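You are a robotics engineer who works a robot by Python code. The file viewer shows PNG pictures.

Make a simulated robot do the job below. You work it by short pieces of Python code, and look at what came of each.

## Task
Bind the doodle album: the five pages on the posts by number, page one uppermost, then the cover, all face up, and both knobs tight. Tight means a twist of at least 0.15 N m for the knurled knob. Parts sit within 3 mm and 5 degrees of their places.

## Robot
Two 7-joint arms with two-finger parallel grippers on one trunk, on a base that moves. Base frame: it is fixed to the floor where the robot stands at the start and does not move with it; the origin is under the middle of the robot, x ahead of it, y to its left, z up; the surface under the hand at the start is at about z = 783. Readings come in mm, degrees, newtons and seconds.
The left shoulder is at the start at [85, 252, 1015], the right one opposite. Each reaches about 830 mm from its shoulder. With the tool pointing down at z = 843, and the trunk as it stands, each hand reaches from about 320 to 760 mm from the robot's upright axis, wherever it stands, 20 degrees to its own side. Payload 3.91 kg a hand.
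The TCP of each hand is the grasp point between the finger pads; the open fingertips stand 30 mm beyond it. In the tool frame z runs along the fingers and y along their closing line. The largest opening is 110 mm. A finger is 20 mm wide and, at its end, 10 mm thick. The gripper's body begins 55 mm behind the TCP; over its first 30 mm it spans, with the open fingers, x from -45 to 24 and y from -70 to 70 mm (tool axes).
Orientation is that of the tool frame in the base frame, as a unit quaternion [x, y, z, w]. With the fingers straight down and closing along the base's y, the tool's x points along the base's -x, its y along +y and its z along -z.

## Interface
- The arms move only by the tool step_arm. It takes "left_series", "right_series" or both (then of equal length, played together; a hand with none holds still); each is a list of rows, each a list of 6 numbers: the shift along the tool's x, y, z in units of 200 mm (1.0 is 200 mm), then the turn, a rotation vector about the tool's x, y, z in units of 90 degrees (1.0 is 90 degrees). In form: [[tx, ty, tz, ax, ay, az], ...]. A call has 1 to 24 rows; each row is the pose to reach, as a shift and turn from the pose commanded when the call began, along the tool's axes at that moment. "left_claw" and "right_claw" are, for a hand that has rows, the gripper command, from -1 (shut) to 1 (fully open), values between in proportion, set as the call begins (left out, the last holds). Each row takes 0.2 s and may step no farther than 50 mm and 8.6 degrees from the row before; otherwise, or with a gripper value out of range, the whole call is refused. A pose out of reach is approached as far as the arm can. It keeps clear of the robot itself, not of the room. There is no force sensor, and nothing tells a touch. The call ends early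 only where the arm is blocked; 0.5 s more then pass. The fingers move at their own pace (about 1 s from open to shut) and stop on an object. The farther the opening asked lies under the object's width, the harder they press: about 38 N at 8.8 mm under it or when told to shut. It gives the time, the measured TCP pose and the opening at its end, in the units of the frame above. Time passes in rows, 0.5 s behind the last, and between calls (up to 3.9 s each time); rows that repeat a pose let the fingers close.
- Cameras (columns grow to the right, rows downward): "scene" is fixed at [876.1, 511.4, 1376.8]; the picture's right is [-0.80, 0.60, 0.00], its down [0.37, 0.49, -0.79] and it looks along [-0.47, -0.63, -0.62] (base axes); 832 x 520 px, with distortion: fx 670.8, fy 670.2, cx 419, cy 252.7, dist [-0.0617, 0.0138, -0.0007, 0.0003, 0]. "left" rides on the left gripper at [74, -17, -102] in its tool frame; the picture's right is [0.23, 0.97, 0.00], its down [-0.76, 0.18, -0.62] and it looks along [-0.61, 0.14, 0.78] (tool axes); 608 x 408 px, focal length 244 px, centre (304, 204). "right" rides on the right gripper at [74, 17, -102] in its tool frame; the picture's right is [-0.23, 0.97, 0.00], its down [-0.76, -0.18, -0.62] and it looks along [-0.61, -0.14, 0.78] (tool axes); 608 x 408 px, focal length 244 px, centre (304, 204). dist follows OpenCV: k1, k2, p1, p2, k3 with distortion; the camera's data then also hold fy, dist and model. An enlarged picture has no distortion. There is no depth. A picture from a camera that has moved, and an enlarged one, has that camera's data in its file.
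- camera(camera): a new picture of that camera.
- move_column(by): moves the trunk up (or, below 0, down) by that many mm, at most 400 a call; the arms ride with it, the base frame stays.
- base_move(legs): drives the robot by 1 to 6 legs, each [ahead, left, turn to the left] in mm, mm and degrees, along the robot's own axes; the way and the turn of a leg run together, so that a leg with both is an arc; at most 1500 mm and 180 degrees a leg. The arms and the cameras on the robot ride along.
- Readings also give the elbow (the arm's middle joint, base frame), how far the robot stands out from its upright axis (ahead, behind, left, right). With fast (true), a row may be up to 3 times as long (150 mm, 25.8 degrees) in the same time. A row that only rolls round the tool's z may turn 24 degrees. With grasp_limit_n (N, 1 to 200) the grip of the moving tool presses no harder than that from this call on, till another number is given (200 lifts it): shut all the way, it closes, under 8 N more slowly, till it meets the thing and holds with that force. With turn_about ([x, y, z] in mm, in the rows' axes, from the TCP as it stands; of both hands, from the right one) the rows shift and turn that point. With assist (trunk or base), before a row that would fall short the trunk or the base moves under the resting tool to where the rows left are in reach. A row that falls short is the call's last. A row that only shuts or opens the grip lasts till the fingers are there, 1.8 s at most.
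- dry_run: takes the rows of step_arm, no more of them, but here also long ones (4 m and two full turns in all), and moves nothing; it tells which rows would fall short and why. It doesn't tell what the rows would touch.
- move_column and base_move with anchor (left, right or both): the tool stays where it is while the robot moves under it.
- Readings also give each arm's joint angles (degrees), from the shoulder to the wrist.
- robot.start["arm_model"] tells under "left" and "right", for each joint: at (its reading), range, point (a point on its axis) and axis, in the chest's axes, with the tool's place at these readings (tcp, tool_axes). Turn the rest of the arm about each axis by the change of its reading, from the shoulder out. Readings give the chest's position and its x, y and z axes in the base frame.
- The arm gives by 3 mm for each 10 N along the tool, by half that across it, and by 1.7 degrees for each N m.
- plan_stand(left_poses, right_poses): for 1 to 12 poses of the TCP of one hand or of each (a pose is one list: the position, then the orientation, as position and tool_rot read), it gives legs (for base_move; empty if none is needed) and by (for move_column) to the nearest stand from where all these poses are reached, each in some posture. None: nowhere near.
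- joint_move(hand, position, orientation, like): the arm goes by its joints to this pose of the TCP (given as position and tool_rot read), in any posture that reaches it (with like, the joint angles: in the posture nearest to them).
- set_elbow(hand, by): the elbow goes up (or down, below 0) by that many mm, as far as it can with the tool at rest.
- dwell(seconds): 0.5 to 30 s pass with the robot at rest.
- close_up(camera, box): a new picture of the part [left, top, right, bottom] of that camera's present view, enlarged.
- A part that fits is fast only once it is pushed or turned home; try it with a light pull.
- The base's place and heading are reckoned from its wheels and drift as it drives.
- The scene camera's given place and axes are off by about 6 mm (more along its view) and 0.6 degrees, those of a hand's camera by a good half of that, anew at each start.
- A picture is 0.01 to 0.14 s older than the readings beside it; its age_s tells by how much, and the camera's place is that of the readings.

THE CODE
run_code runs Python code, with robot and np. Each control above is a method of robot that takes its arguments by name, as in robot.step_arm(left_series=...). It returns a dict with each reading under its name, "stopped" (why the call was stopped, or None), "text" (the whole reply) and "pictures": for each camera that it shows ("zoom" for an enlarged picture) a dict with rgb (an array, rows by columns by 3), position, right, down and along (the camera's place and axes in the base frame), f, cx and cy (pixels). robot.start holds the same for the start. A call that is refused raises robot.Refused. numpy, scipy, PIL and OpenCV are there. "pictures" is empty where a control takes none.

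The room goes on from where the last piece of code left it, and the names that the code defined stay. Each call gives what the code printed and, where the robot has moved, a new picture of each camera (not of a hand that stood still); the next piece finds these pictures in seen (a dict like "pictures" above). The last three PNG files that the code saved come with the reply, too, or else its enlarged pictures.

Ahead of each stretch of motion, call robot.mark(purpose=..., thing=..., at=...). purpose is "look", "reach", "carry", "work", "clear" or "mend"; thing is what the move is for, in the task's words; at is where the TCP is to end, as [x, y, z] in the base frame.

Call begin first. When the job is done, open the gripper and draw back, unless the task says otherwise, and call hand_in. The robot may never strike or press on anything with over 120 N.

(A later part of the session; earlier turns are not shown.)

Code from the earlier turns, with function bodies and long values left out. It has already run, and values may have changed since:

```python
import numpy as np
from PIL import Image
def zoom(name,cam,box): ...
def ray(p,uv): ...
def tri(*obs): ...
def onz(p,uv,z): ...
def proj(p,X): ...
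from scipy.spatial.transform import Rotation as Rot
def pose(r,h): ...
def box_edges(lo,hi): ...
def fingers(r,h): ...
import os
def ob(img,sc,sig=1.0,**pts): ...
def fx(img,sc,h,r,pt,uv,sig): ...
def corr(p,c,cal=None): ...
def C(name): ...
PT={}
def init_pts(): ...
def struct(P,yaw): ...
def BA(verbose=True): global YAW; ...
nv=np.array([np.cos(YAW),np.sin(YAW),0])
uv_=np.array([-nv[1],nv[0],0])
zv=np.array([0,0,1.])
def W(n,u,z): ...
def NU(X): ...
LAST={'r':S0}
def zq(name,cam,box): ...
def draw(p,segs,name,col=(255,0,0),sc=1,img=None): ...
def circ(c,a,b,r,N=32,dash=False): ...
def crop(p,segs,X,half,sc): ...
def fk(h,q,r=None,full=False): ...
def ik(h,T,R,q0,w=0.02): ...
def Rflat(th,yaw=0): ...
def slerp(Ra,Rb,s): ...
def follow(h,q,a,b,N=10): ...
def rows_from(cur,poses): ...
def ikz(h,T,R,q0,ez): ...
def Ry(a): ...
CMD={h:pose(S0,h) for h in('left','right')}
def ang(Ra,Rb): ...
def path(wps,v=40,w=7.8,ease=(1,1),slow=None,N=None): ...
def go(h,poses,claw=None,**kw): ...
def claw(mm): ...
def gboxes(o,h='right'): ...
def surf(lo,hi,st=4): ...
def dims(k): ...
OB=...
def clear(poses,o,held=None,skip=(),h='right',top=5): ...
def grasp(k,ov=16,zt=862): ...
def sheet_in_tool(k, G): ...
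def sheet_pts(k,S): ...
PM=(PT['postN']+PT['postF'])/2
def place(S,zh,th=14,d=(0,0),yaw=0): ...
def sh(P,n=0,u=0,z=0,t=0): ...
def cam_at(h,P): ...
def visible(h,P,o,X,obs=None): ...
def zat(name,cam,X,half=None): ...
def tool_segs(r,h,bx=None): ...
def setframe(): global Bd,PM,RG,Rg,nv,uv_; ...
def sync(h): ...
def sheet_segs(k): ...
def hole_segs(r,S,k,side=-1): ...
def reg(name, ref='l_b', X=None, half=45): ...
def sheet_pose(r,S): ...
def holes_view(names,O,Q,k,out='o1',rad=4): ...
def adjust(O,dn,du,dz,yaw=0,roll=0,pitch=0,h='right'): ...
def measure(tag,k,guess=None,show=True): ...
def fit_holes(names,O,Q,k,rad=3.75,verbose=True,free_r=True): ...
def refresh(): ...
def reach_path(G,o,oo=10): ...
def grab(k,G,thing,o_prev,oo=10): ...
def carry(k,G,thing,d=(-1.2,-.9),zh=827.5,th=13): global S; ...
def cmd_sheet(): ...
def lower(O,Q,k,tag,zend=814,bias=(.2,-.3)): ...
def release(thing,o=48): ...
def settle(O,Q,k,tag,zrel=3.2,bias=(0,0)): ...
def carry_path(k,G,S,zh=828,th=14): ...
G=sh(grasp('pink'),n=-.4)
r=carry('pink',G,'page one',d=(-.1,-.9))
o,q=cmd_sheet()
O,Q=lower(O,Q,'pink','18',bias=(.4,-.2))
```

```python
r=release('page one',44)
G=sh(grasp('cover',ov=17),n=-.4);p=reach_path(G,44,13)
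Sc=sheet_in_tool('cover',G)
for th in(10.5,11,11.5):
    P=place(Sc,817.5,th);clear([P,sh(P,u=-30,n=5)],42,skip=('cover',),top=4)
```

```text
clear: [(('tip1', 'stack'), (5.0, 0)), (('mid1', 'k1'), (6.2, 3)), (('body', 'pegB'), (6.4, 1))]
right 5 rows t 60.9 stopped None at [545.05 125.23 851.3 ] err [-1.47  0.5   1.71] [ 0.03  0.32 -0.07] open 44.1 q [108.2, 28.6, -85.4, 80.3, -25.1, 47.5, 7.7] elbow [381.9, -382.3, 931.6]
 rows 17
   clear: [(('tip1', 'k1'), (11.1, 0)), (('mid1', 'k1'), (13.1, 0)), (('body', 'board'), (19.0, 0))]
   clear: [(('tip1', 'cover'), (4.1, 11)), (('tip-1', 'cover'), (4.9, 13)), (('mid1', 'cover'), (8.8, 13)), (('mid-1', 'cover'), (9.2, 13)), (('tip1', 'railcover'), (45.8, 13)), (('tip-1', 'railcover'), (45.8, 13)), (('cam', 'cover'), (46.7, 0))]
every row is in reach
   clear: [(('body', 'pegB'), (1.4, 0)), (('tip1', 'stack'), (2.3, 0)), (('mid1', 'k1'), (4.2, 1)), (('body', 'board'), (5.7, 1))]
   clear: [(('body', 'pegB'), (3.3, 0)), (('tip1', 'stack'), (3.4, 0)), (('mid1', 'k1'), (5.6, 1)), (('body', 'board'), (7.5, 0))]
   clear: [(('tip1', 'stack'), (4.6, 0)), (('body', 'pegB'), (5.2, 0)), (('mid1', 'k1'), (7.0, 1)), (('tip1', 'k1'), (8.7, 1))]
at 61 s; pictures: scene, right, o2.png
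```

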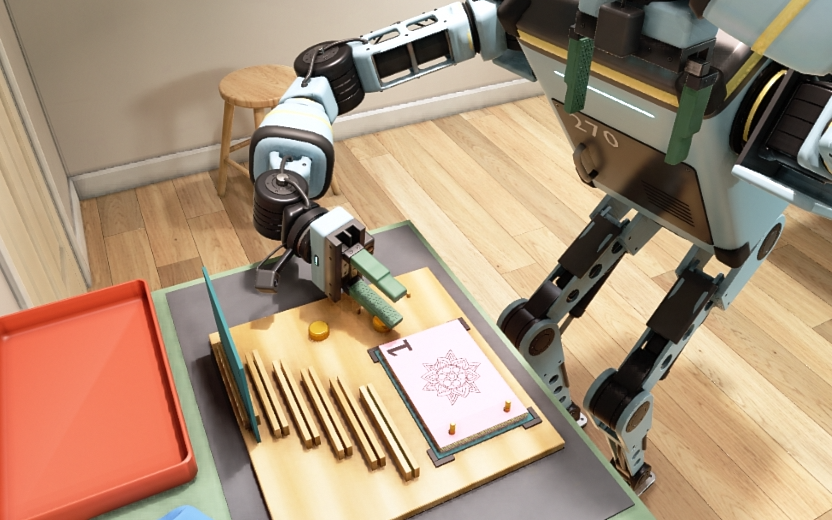

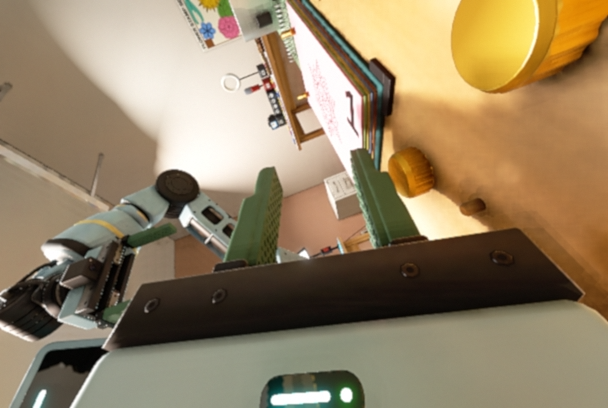

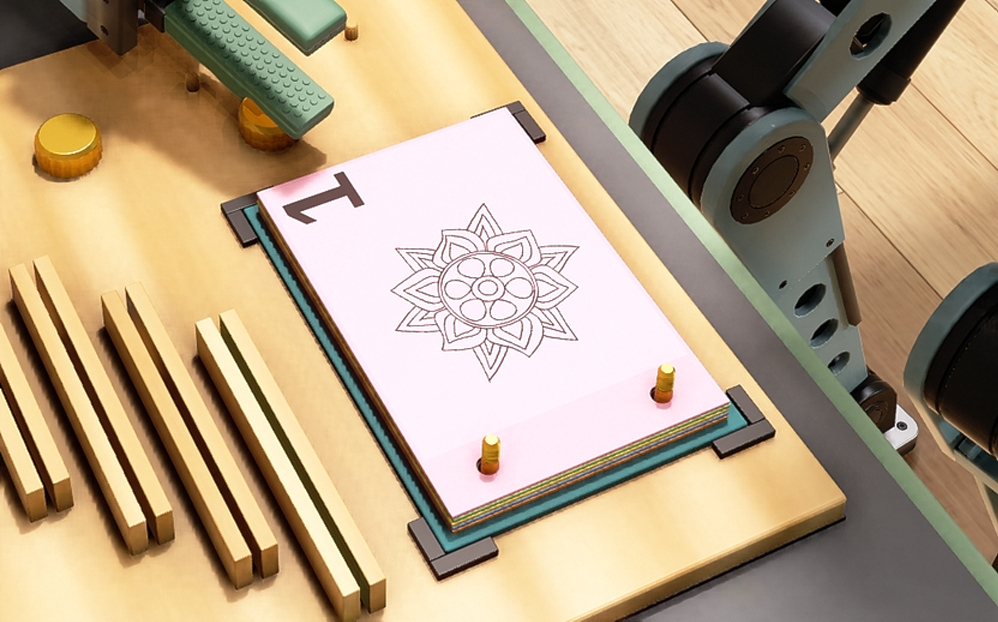

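```python
r=grab('cover',G,'cover',44,14)
assert 1.5<r['right_opening']<5
os.replace('o1.png','o3.png')
r=carry('cover',G,'cover',d=(0,-.9),zh=830,th=11.2)
o,q=cmd_sheet();O,Q=measure('19','cover',(o+W(0,.9,-1),q));draw('s19',[],'o2',sc=1.2)
```

```text
rows 17
   clear: [(('tip1', 'k1'), (11.1, 0)), (('mid1', 'k1'), (13.1, 0)), (('body', 'board'), (19.0, 0))]
   clear: [(('tip1', 'cover'), (4.6, 11)), (('tip-1', 'cover'), (5.4, 13)), (('mid1', 'cover'), (9.0, 13)), (('mid-1', 'cover'), (9.5, 13)), (('tip1', 'railcover'), (45.8, 13)), (('tip-1', 'railcover'), (45.8, 13)), (('cam', 'cover'), (46.7, 0))]
every row is in reach
right 17 rows t 64.7 stopped None at [729.2   49.65 873.6 ] err [0.25 1.12 1.34] [-0.33  0.17 -0.05] open 14.3 q [109.0, 22.1, -67.1, 47.1, -46.4, 60.1, -75.8] elbow [395.7, -353.8, 939.9]
right 1 rows t 65.2 stopped None at [729.04  49.42 873.5 ] err [0.09 0.89 1.24] [-0.22  0.06 -0.08] open 3.1 q [109.0, 22.1, -67.1, 47.1, -46.4, 60.1, -75.8] elbow [395.7, -353.8, 939.9]
 rows 16
   clear: [(('held', 'postN'), (5.1, 15)), (('held', 'postF'), (5.1, 15)), (('held', 'railyellow'), (13.1, 0)), (('body', 'pegB'), (16.0, 15)), (('held', 'stack'), (16.6, 15))]
every row is in reach
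right 16 rows t 68.9 stopped None at [533.54 151.63 862.1 ] err [-1.06  0.21  0.85] [ 0.09  0.44 -0.03] open 3.1 q [107.9, 26.2, -84.6, 81.6, -25.3, 43.8, 8.4] elbow [383.4, -371.4, 925.8]
 reg [0.29 0.15] 0.53
 fit [-0.59 -1.12  1.59 -0.33  0.01  3.69] median res 0.062 [72, 72, 72, 59]
 hole N minus post top (n,u,z) [-0.51 -0.88  8.5 ]
 hole F minus post top (n,u,z) [-0.59 -1.39  8.48]
 in tool [ 34.41   1.01 156.  ] planned [ 35.31   0.4  156.24]
at 69 s; pictures: scene, right, o3.png, o1.png, o2.png
```

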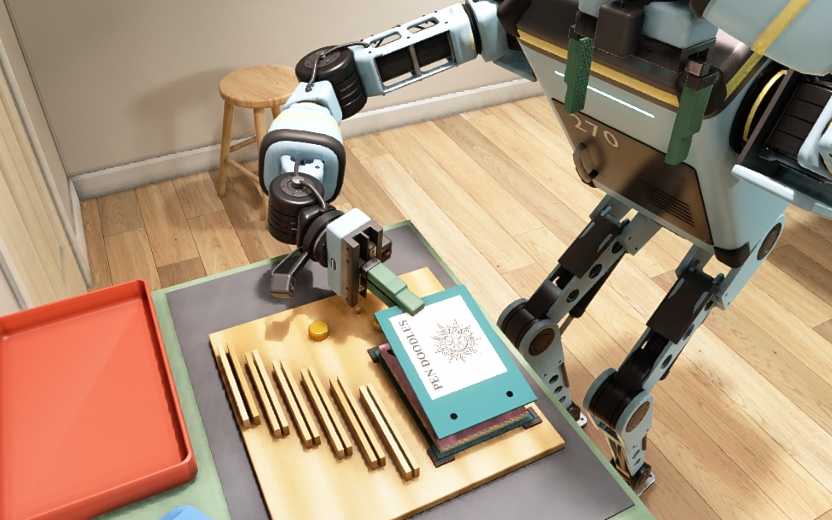

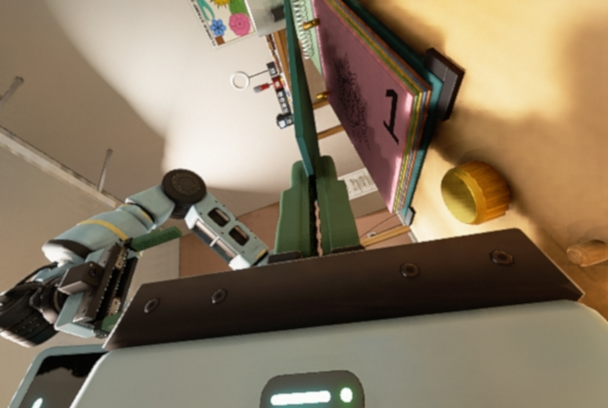

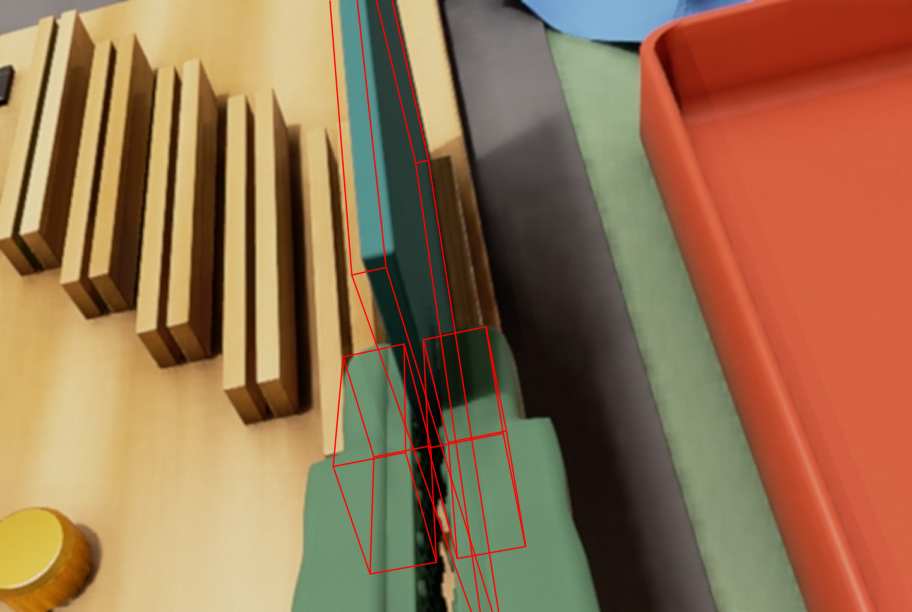

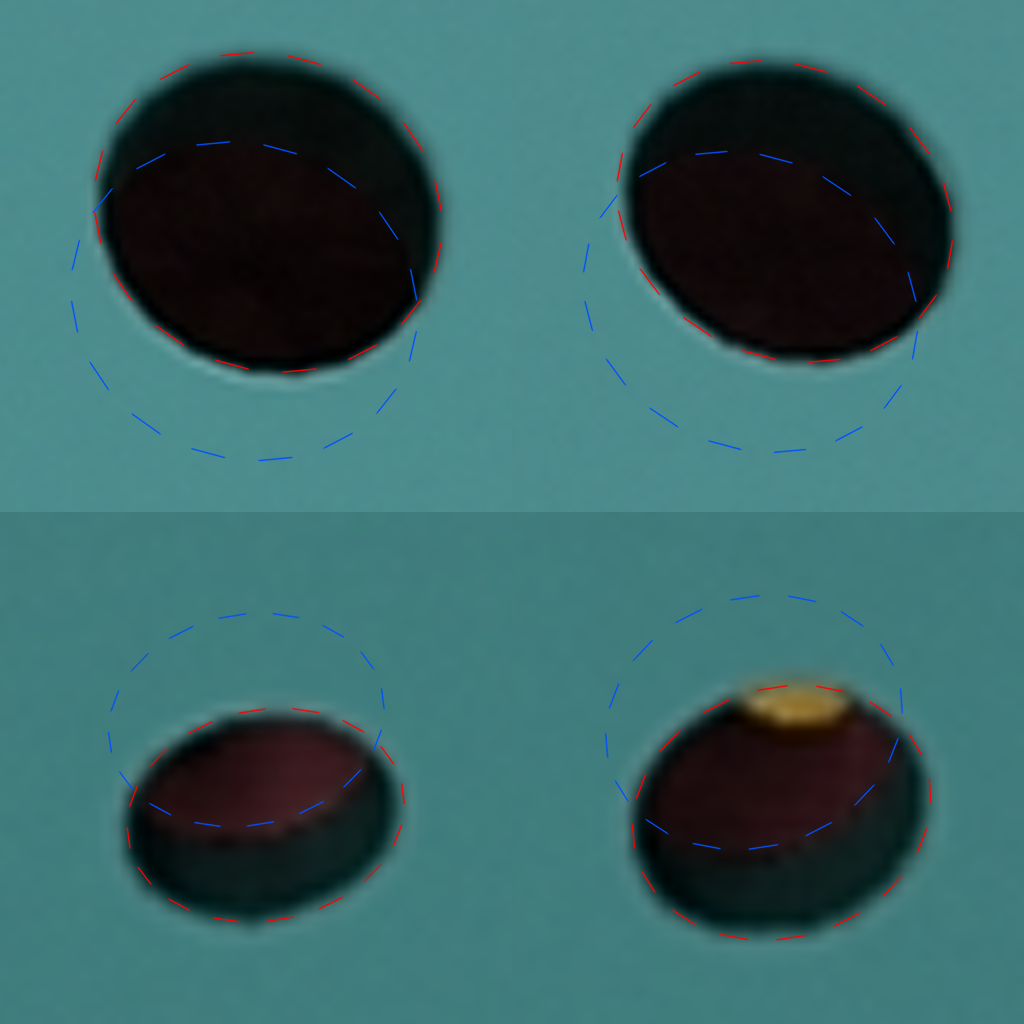

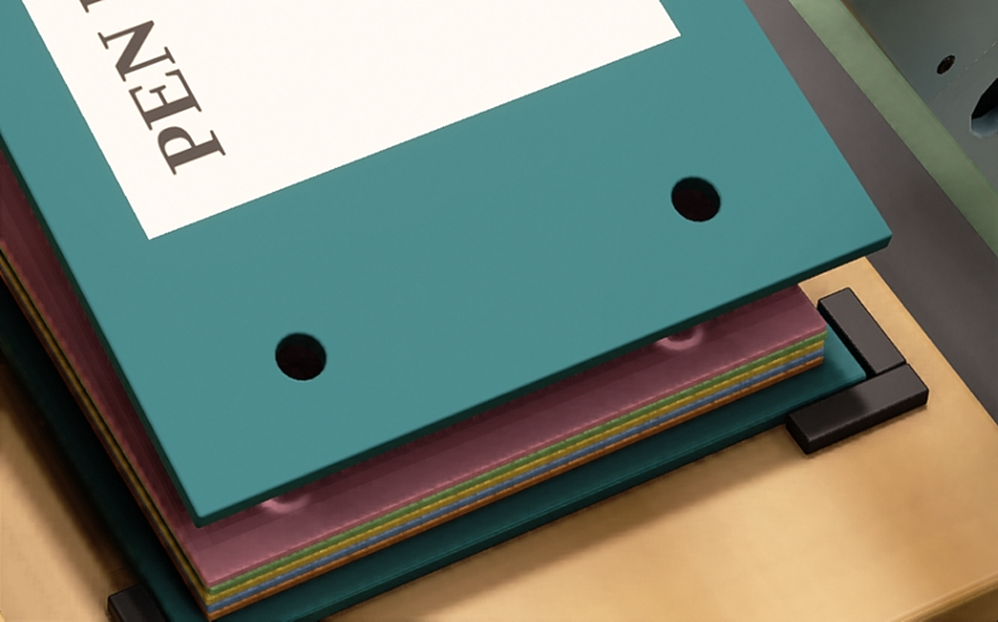

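```python
O,Q=settle(O,Q,'cover','20',zrel=3.6,bias=(0,-.3))
```

```text
right 2 rows t 69.7 stopped None at [536.51 153.63 858.8 ] err [0.46 1.26 2.44] [ 0.01  0.12 -0.02] open 3.1 q [107.6, 25.4, -84.5, 80.0, -25.3, 45.0, 7.8] elbow [385.8, -369.1, 924.1]
 reg [0.36 0.27] 0.52
 fit [ 0.63  0.43 -0.04  0.43 -0.    3.68] median res 0.036 [52, 52, 57, 54]
 hole N minus post top (n,u,z) [0.67 0.43 3.57]
 hole F minus post top (n,u,z) [0.59 0.43 3.56]
 in tool [ 34.44   2.44 156.11] planned [ 35.31   0.4  156.24]
at 70 s; pictures: scene, right, o1.png
```

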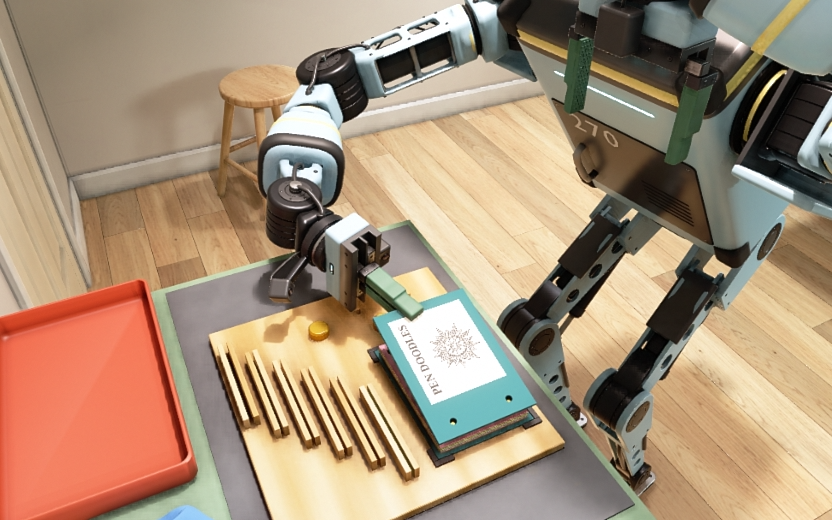

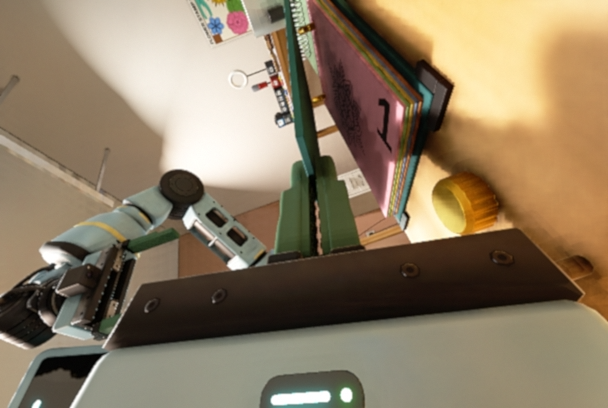

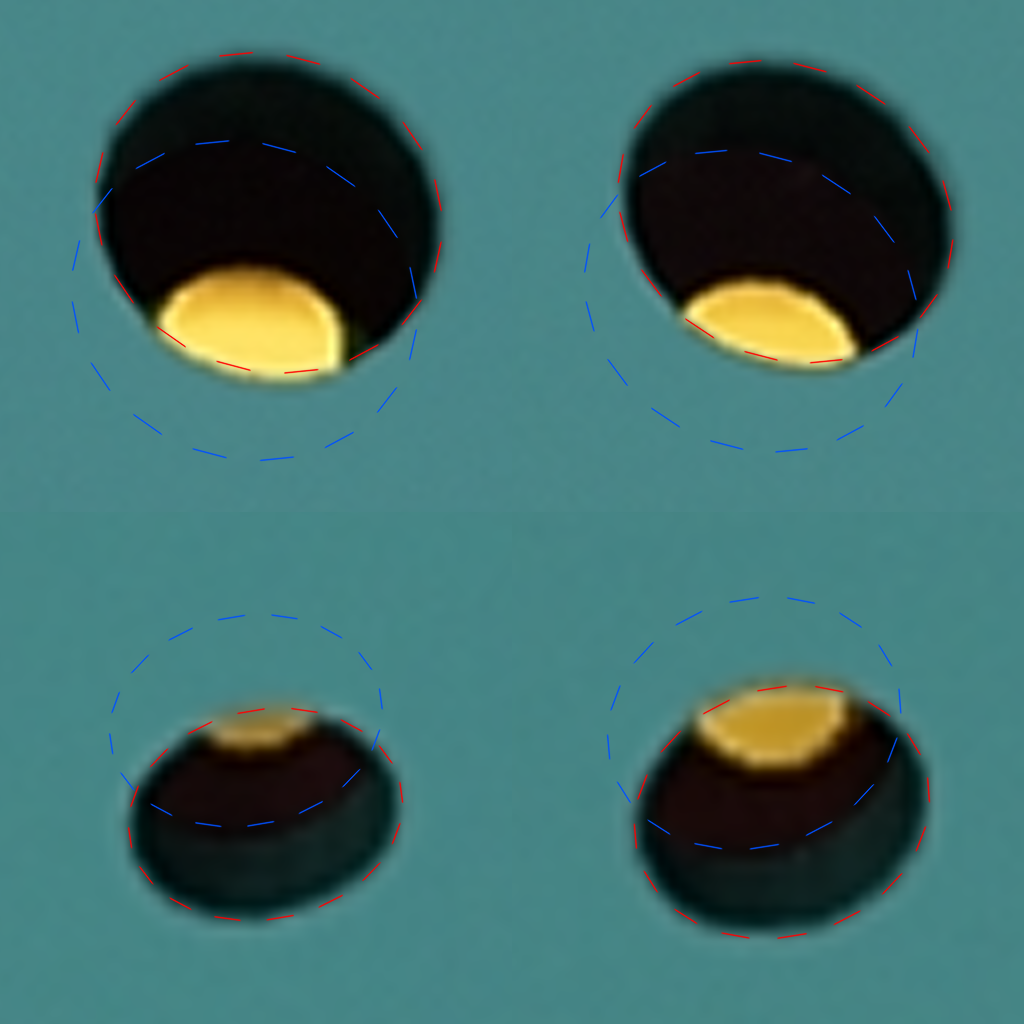

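```python
O,Q=lower(O,Q,'cover','21',zend=817.3,bias=(.3,.1));draw('s21',[],'o2',sc=1)
```

```text
corr [0.63 0.43 3.56] -0.1 -8.4
   clear: [(('body', 'pegB'), (3.3, 0)), (('body', 'board'), (7.5, 0))]
right 5 rows t 71.0 stopped None at [534.58 152.54 848.4 ] err [-0.86  0.54  0.4 ] [ 0.01  0.03 -0.04] open 3.1 q [106.6, 25.2, -84.4, 79.6, -25.4, 45.1, 6.9] elbow [381.1, -366.9, 921.7]
 reg [0.14 0.18] 0.5
 fit [-0.25  0.2   0.58 -0.02  0.02  3.82] median res 0.038 [46, 46, 37, 40]
 hole N minus post top (n,u,z) [-0.21  0.21 -4.2 ]
 hole F minus post top (n,u,z) [-0.29  0.18 -4.24]
 in tool [ 35.54  -0.29 156.06] planned [ 35.31   0.4  156.24]
at 71 s; pictures: scene, right, o1.png, o2.png
```

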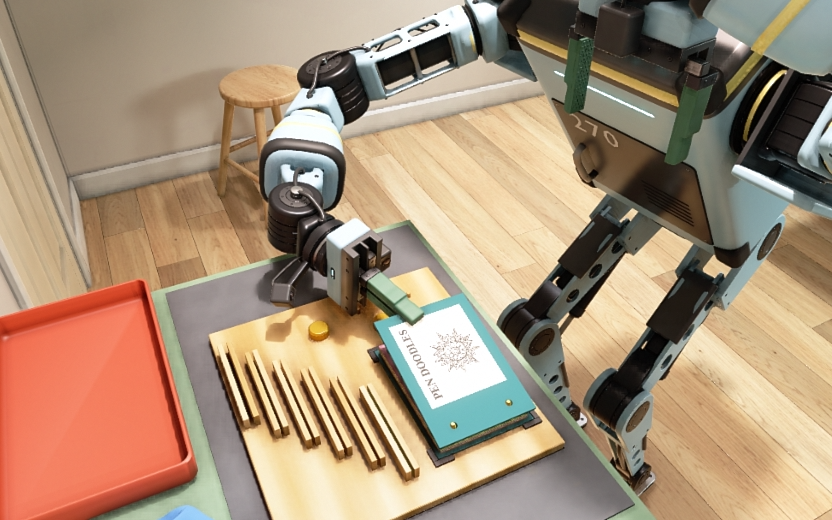

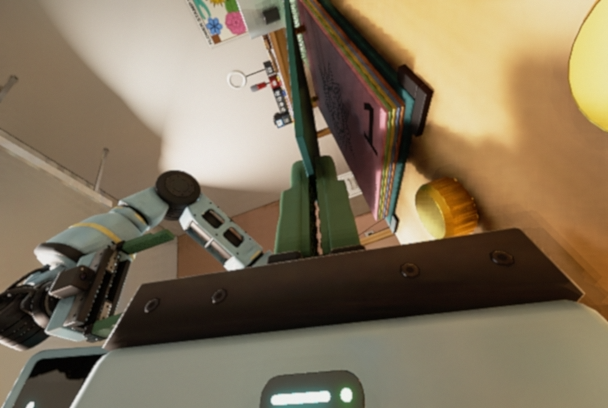

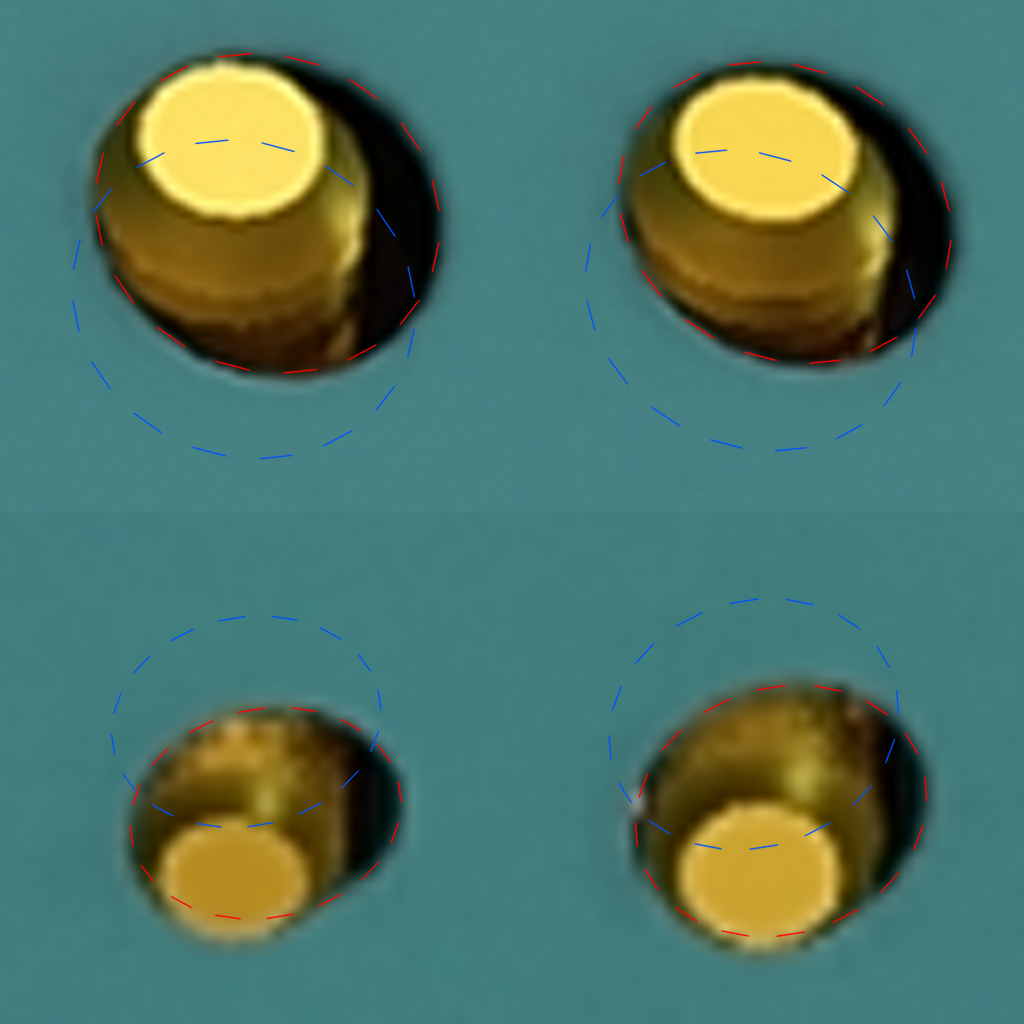

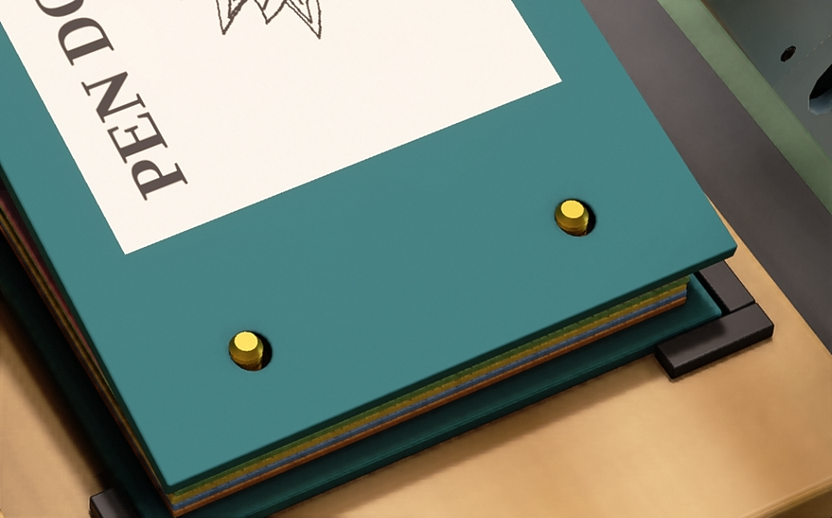

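```python
P=CMD['right'];ps=[P,sh(P,u=-4,n=.6,z=.4),sh(P,u=-13,n=2,z=1),sh(P,u=-24,n=4,z=1.5),sh(P,u=-32,n=5,z=2)]
clear(ps,40,top=4)
robot.mark(purpose='clear',thing='cover',at=[float(x) for x in ps[-1][0]])
r=go('right',ps,claw(40))
OB['stack']=([457,160,798],[572,325,812.3])
zq('s9','scene',[340,285,570,480]);draw('s9',[],'o2',sc=1.2)
sg=[(W(*a),W(*b)) for a,b in box_edges([457.1,159.9,808.2],[571.5,324.4,812.2])]
zat('s22','scene',PM-10*zv);draw('s22',sg,'o1',sc=1.5)
print(r['text'])
```

```text
clear: [(('body', 'pegB'), (3.0, 1)), (('tip1', 'stack'), (4.1, 0)), (('body', 'board'), (7.5, 0)), (('mid1', 'k1'), (7.5, 2))]
right 5 rows t 72.8 stopped None at [539.78 120.34 852.3 ] err [-0.67  0.34  2.3 ] [ 0.    0.11 -0.11] open 39.7 q [106.3, 29.8, -83.6, 82.2, -25.2, 47.2, 6.6] elbow [375.9, -392.8, 920.0]
time: 72.8
left_position: [391.4, 183.6, 1110.5]
left_tool_rot: [-0.001, 1.0, -0.001, 0.0]
left_opening: 109.9
left_joint angles: [153.3, 40.3, -71.7, 108.3, 125.4, -115.1, 79.8]
left_elbow: [317.6, 447.5, 1154.3]
right_position: [552.8, 15.9, 852.3]
right_tool_rot: [0.768, 0.039, -0.074, -0.635]
right_opening: 39.7
right_joint angles: [106.3, 29.8, -83.6, 82.2, -25.2, 47.2, 6.6]
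right_elbow: [375.9, -392.8, 920.0]
right joints allow a turn about the tool's z of: [210.0, -200.0]
trunk travel left (down, up): [-275.0, 239.0]
robot x, y, heading: [1.9, -2.8, -0.0]
stands out: [670.0, 319.0, 518.0, 463.0]
chest position: [68.0, -0.0, 1027.1]
chest axes: [[0.8202, 0.0001, -0.5721], [0.0, 1.0, 0.0001], [0.5721, -0.0001, 0.8202]]
at 73 s; pictures: scene, right, o2.png, o1.png
```

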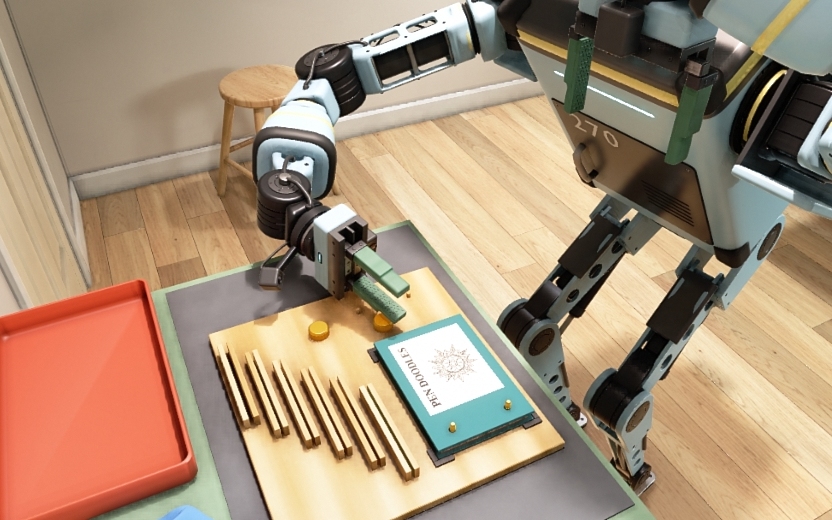

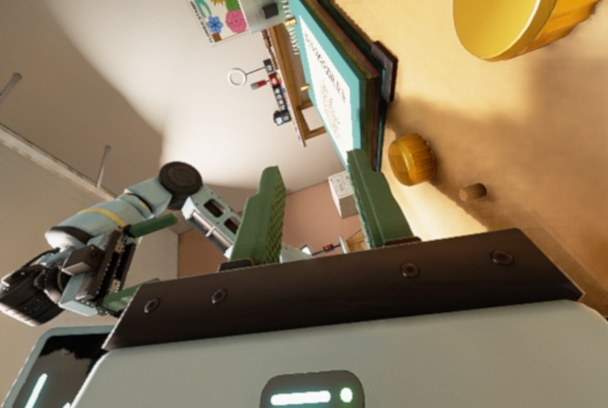

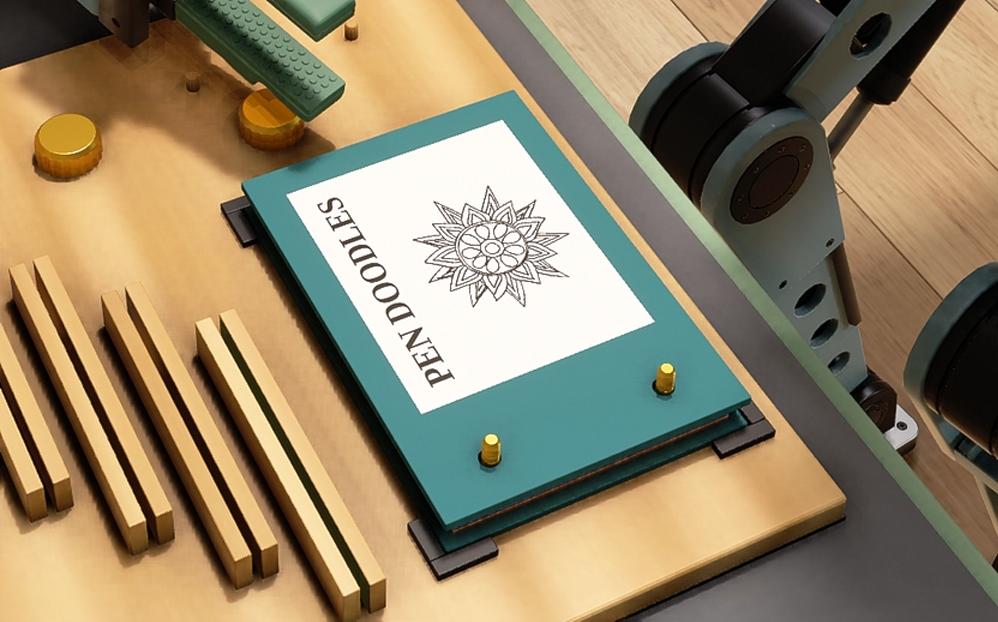

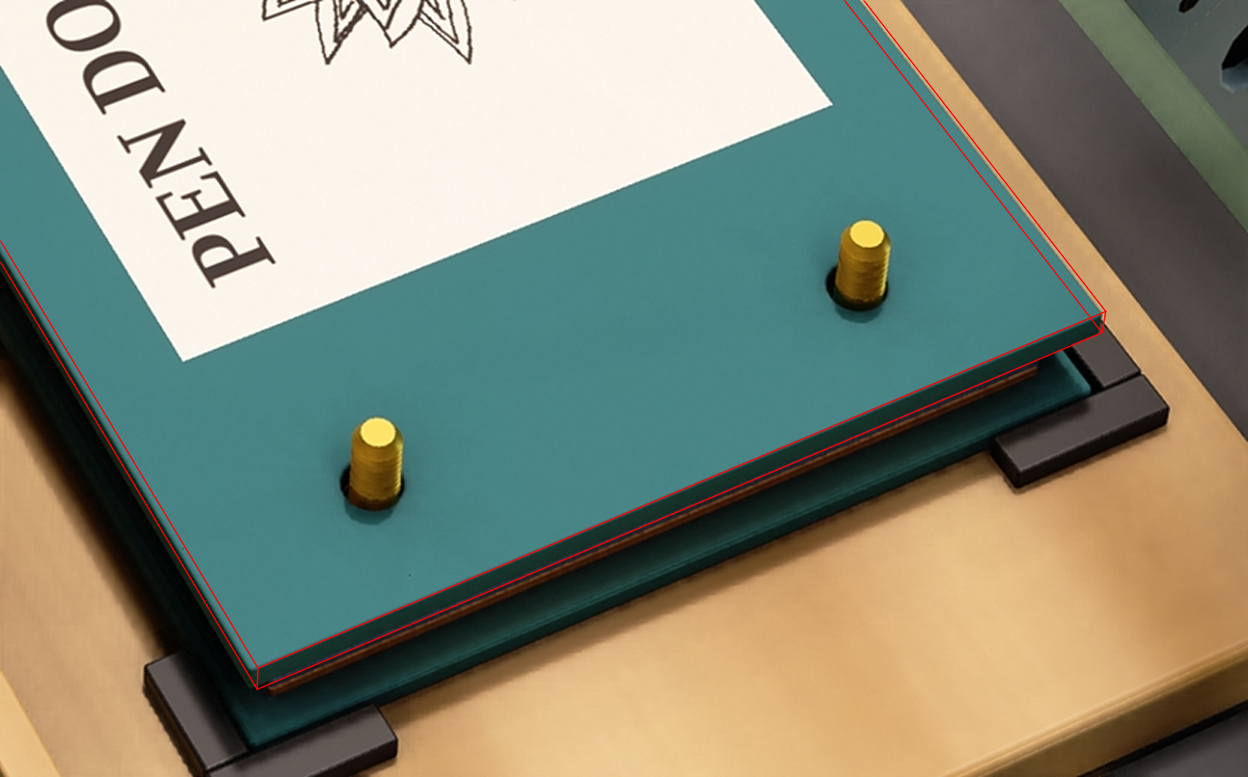

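```python
def Rdown(psi):
    # psi: clockwise turn seen from above, from tool x = -x
    return np.diag([-1.,1,-1])@Rot.from_rotvec([0,0,np.radians(psi)]).as_matrix()
ql=np.array(r['left_joint angles'])
for nm,X in(('k1',PT['k1']+20.6*zv),('k2',PT['k2']+20.6*zv),('postN',PT['postN']+25*zv),('postF',PT['postF']+25*zv)):
    for ez in(1000,1080):
        q,e,el=ikz('left',X,Rdown(0),ql,ez);print(nm,np.round(q),round(e,1),np.round(el))
c=CMD['left'];
for psi in(-90,-60,-30,0):
    Pk=(PT['k1']+20.6*zv,Rdown(psi));Pp=(PT['postN']+25*zv,Rdown(psi))
    seq=[sh(Pk,z=60),Pk,sh(Pk,z=60),sh(Pp,z=30),Pp]+[(Pp[0],Rdown(psi+a)) for a in range(20,380,20)]
    def rows_long(cur,poses):
        return rows_from(cur,poses)
    print(psi,robot.dry_run(left_series=rows_from(c,seq))['text'])
zat('s23','scene',PT['k1']+W(35,-10,0));zat('l23','left',PM)
sg=[]
for k in('postN','postF'): sg+=circ(PT[k],nv,uv_,2,dash=True)
a=[crop('s22',sg,PT[k],30,6) for k in('postN','postF')]+[crop('l23',sg,PT[k],30,6) for k in('postN','postF')]
Image.fromarray(np.vstack([np.hstack(a[:2]),np.hstack(a[2:])])).save('o1.png')
sg=[]
for k in('k1','k2'): sg+=circ(PT[k],nv,uv_,10.5,dash=True)+circ(PT[k]-1.7*zv,nv,uv_,12.3,dash=True)+circ(PT[k]-11.7*zv,nv,uv_,12.3,dash=True)
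draw('s23',sg,'o2',sc=1.5)
```

```text
k1 [122.  12. -85.  80.  86. -94.  68.] 0.0 [ 416.  291. 1000.]
k1 [ 138.   10. -108.   80.  105.  -77.   67.] 0.0 [ 411.  282. 1080.]
k2 [121.  -3. -82.  50.  82. -94.  52.] 0.0 [ 415.  206. 1000.]
k2 [ 139.   -7. -122.   50.  124.  -75.   48.] 0.0 [ 406.  188. 1080.]
postN [120.  43. -80. 102.  88. -97.  59.] 0.0 [ 348.  457. 1000.]
postN [ 141.   42. -108.  102.  100.  -81.   58.] 0.0 [ 344.  453. 1080.]
postF [121.  34. -80.  84.  86. -97.  50.] 0.0 [ 377.  413. 1000.]
postF [ 139.   33. -109.   84.  103.  -81.   49.] 0.0 [ 373.  408. 1080.]
-90 left hand would fall short: row 19, 20, 21 (row 19: joint 3, 7 at its end (1 is at the shoulder); short by 2.0 mm and 42.0 degrees; another posture of the arm reaches the last pose; with assist the robot looks for a place from which the rows are in reach)
-60 left hand would fall short: row 17, 18, 19, 20 (row 17: joint 3, 7 at its end (1 is at the shoulder); short by 2.0 mm and 52.0 degrees; another posture of the arm reaches the last pose; with assist the robot looks for a place from which the rows are in reach)
-30 left hand would fall short: row 16, 17, 18 (row 16: joint 3, 7 at its end (1 is at the shoulder); short by 2.0 mm and 42.0 degrees; another posture of the arm reaches the last pose; with assist the robot looks for a place from which the rows are in reach)
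0 left hand would fall short: row 14, 15, 16, 17 (row 14: joint 3, 7 at its end (1 is at the shoulder); short by 2.0 mm and 52.0 degrees; another posture of the arm reaches the last pose; with assist the robot looks for a place from which the rows are in reach)
at 73 s; pictures: scene, o1.png, o2.png
```

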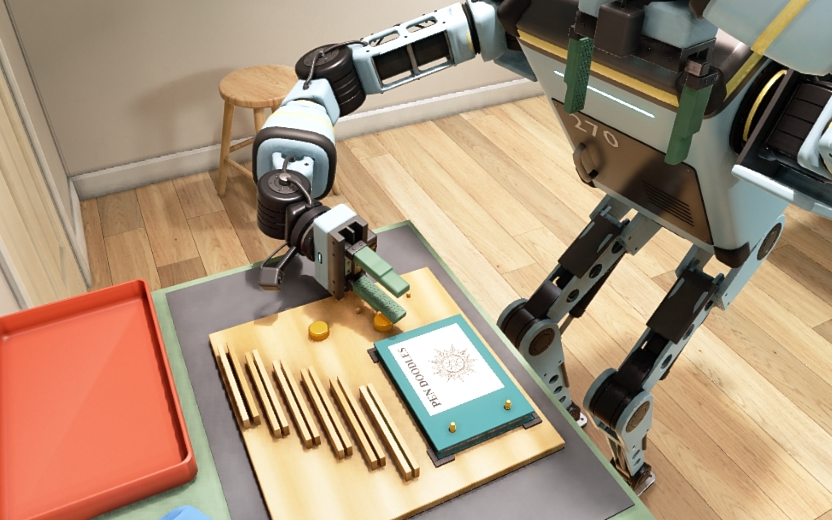

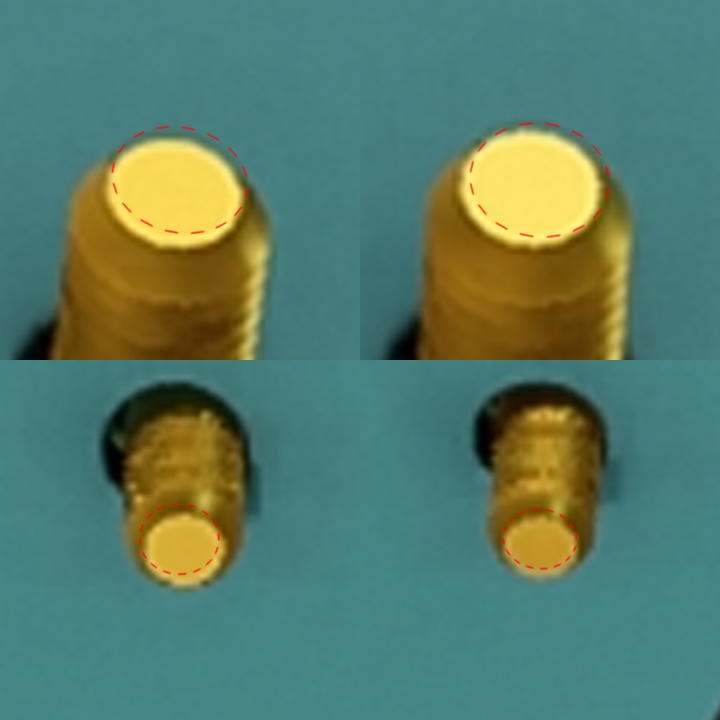

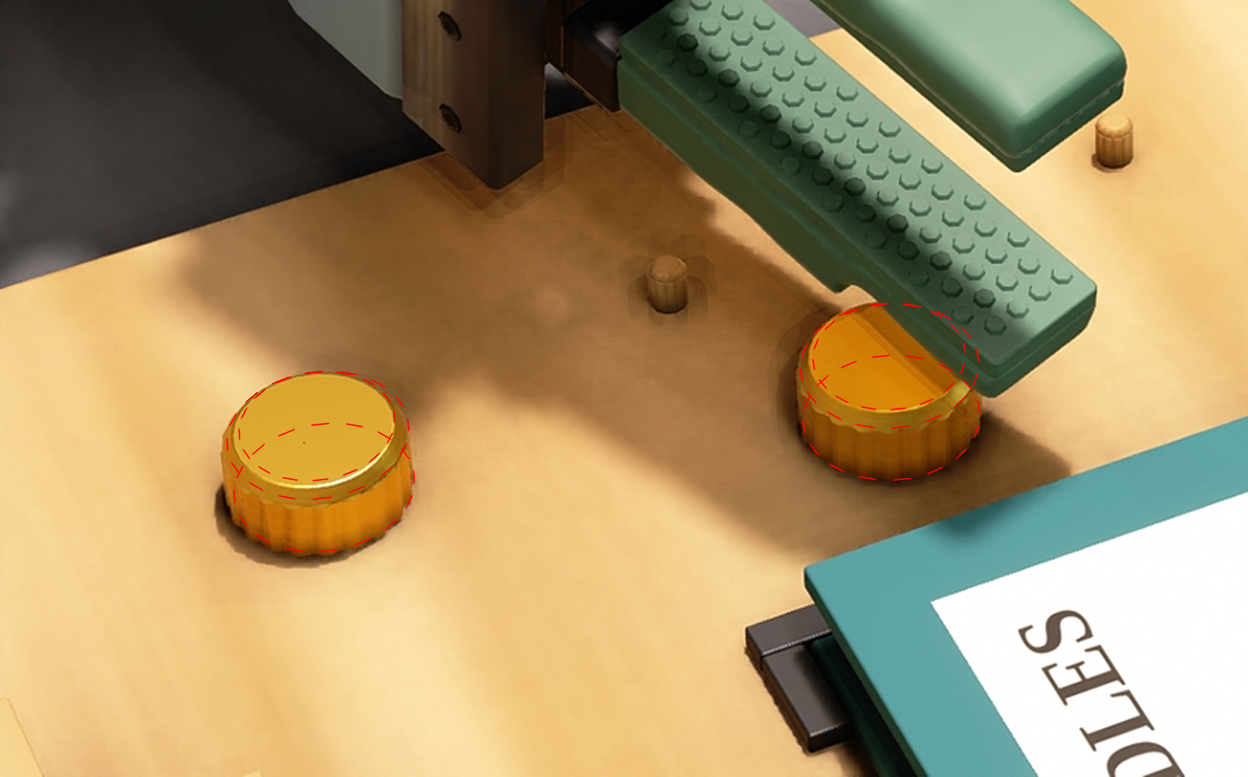

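```python
PT['postN']=PT['postN']+W(.3,.3,0);PT['postF']=PT['postF']+W(.3,.1,0);PT['k2']=PT['k2']+W(.4,.2,0)
PSI=-100
sync('left')
KG=lambda k:(np.r_[PT[k][:2],827.2],Rdown(PSI))
K1=KG('k1');c=CMD['left']
mid=(W(500,160,950),Rdown(PSI*.72))
pl=path([c,mid,sh(K1,z=50),sh(K1,z=16)],v=42,w=7.8,slow={2:2});
PARK=sh(CMD['right'],t=-215,z=20)
pr=path([CMD['right'],PARK],v=30);print(len(pl),len(pr));pr=pr+[pr[-1]]*(len(pl)-len(pr))
from scipy.spatial import cKDTree
def hand_pts(P,o,h): return np.vstack([surf(*b,st=8) for b in gboxes(o,h).values()])@P[1].T+P[0]
print([round(cKDTree(hand_pts(a,70,'left')).query(hand_pts(b,40,'right'))[0].min()) for a,b in zip(pl,pr)])
print('k2',cKDTree(hand_pts(KG('k2'),40,'left')).query(hand_pts(PARK,40,'right'))[0].min())
clear(pl,40,h='left');clear(pr,40)
print(robot.dry_run(left_series=rows_from(CMD['left'],pl),right_series=rows_from(CMD['right'],pr))['text'])
cp=cam_at('right',PARK)
for k in('postN','postF','k1','k2'): print(k,np.round(proj(cp,PT[k])),visible('right',PARK,40,PT[k]+zv))
print(NU(PARK[0]),NU(cp['position']))
```

```text
17 9
[255, 239, 224, 215, 209, 206, 209, 215, 206, 177, 153, 135, 119, 101, 85, 82, 82]
k2 59.35511990300815
   clear: [(('tip1', 'k1'), (7.3, 16)), (('tip-1', 'k1'), (8.3, 16)), (('tip-1', 'stack'), (17.5, 16)), (('tip-1', 'album'), (18.0, 16)), (('tip1', 'board'), (18.2, 16))]
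   clear: [(('tip1', 'k1'), (11.4, 0)), (('mid1', 'k1'), (12.8, 0)), (('body', 'board'), (13.0, 0)), (('mid1', 'pegB'), (20.1, 0)), (('tip1', 'board'), (23.0, 0))]
every row is in reach
postN [311.  55.] []
postF [303.  13.] []
k1 [357.  70.] []
k2 [364.   0.] []
[614.79 -77.88 909.25] [ 722.3  -146.27  910.21]
at 73 s; pictures: scene
```

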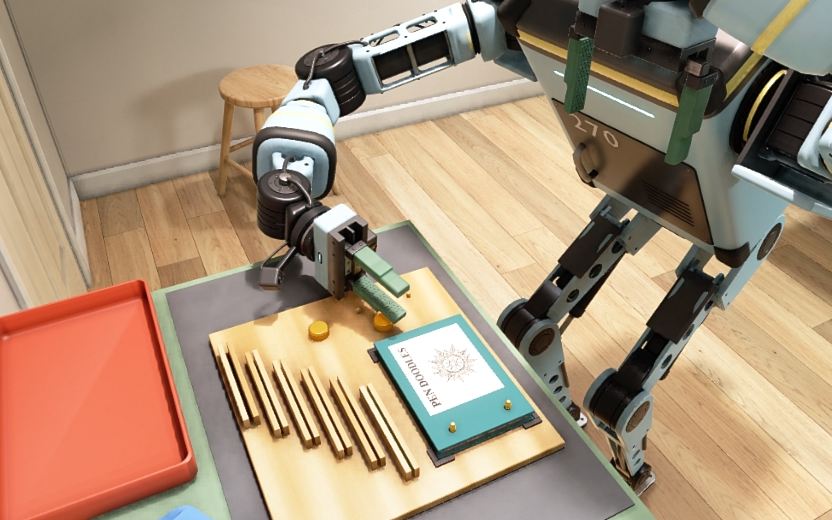

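```python
PARK=(W(570,-80,900),Rot.from_rotvec(np.radians(-8)*zv).as_matrix()@CMD['right'][1])
pr=path([CMD['right'],PARK],v=30);pr=pr+[pr[-1]]*(len(pl)-len(pr))
print([round(cKDTree(hand_pts(a,70,'left')).query(hand_pts(b,40,'right'))[0].min()) for a,b in zip(pl,pr)])
print('k2',cKDTree(hand_pts(KG('k2'),40,'left')).query(hand_pts(PARK,40,'right'))[0].min())
clear(pr,40)
cp=cam_at('right',PARK)
for k in('postN','postF','k1','k2'): print(k,np.round(proj(cp,PT[k])),visible('right',PARK,40,PT[k]+zv))
t=robot.dry_run(left_series=rows_from(CMD['left'],pl),right_series=rows_from(CMD['right'],pr))['text'];print(t);assert 'every row' in t
robot.mark(purpose='reach',thing='first knob',at=[float(x) for x in K1[0]])
fl=lambda rows:[[float(x) for x in q] for q in rows]
r=robot.step_arm(left_series=fl(rows_from(CMD['left'],pl)),right_series=fl(rows_from(CMD['right'],pr)),left_claw=claw(38))
CMD['left']=pl[-1];CMD['right']=pr[-1];LAST['r']=r;print(r['text']);print(NU(pose(r,'left')[0]-pl[-1][0]))
def knob_segs(X):
    return circ(X,nv,uv_,10.6,dash=True)+circ(X-1.7*zv,nv,uv_,12.4,dash=True)+circ(X-11.7*zv,nv,uv_,12.4,dash=True)
for nm,cam,sc in(('s24','scene',1.2),('l24','left',1.6),('r24','right',1.6)):
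    zat(nm,cam,PT['k1']+4*zv);draw(nm,knob_segs(PT['k1'])+fingers(r,'left'),'o'+nm[0],sc=sc)
```

```text
[254, 236, 220, 208, 199, 195, 198, 204, 195, 170, 150, 136, 120, 99, 81, 76, 74]
k2 88.90769911429003
   clear: [(('tip1', 'k1'), (10.8, 0)), (('mid1', 'k1'), (12.4, 0)), (('body', 'board'), (12.5, 0)), (('mid1', 'pegB'), (19.6, 0)), (('tip1', 'board'), (22.4, 0))]
postN [309.  65.] []
postF [300.  23.] []
k1 [350.  60.] []
k2 [350. -26.] []
every row is in reach
time: 76.6
left_position: [556.5, 17.1, 841.8]
left_tool_rot: [0.766, -0.643, -0.001, -0.001]
left_opening: 38.5
left_joint angles: [135.0, 11.2, -101.5, 80.8, 101.3, -82.5, 167.7]
left_elbow: [417.2, 287.1, 1068.2]
right_position: [543.1, -184.3, 901.9]
right_tool_rot: [0.77, -0.015, -0.03, -0.637]
right_opening: 39.7
right_joint angles: [108.0, 58.1, -79.7, 92.8, -19.4, 57.3, 6.2]
right_elbow: [277.7, -520.0, 960.2]
left joints allow a turn about the tool's z of: [340.0, 0.0]
right joints allow a turn about the tool's z of: [200.0, -200.0]
trunk travel left (down, up): [-275.0, 239.0]
robot x, y, heading: [1.9, -2.8, -0.0]
stands out: [646.0, 319.0, 357.0, 590.0]
chest position: [68.3, 0.2, 1026.5]
chest axes: [[0.8198, 0.0, -0.5727], [0.0, 1.0, -0.0001], [0.5727, 0.0001, 0.8198]]
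[-0.33 -0.28 -1.4 ]
at 77 s; pictures: scene, right, left, os.png, ol.png, or.png
```

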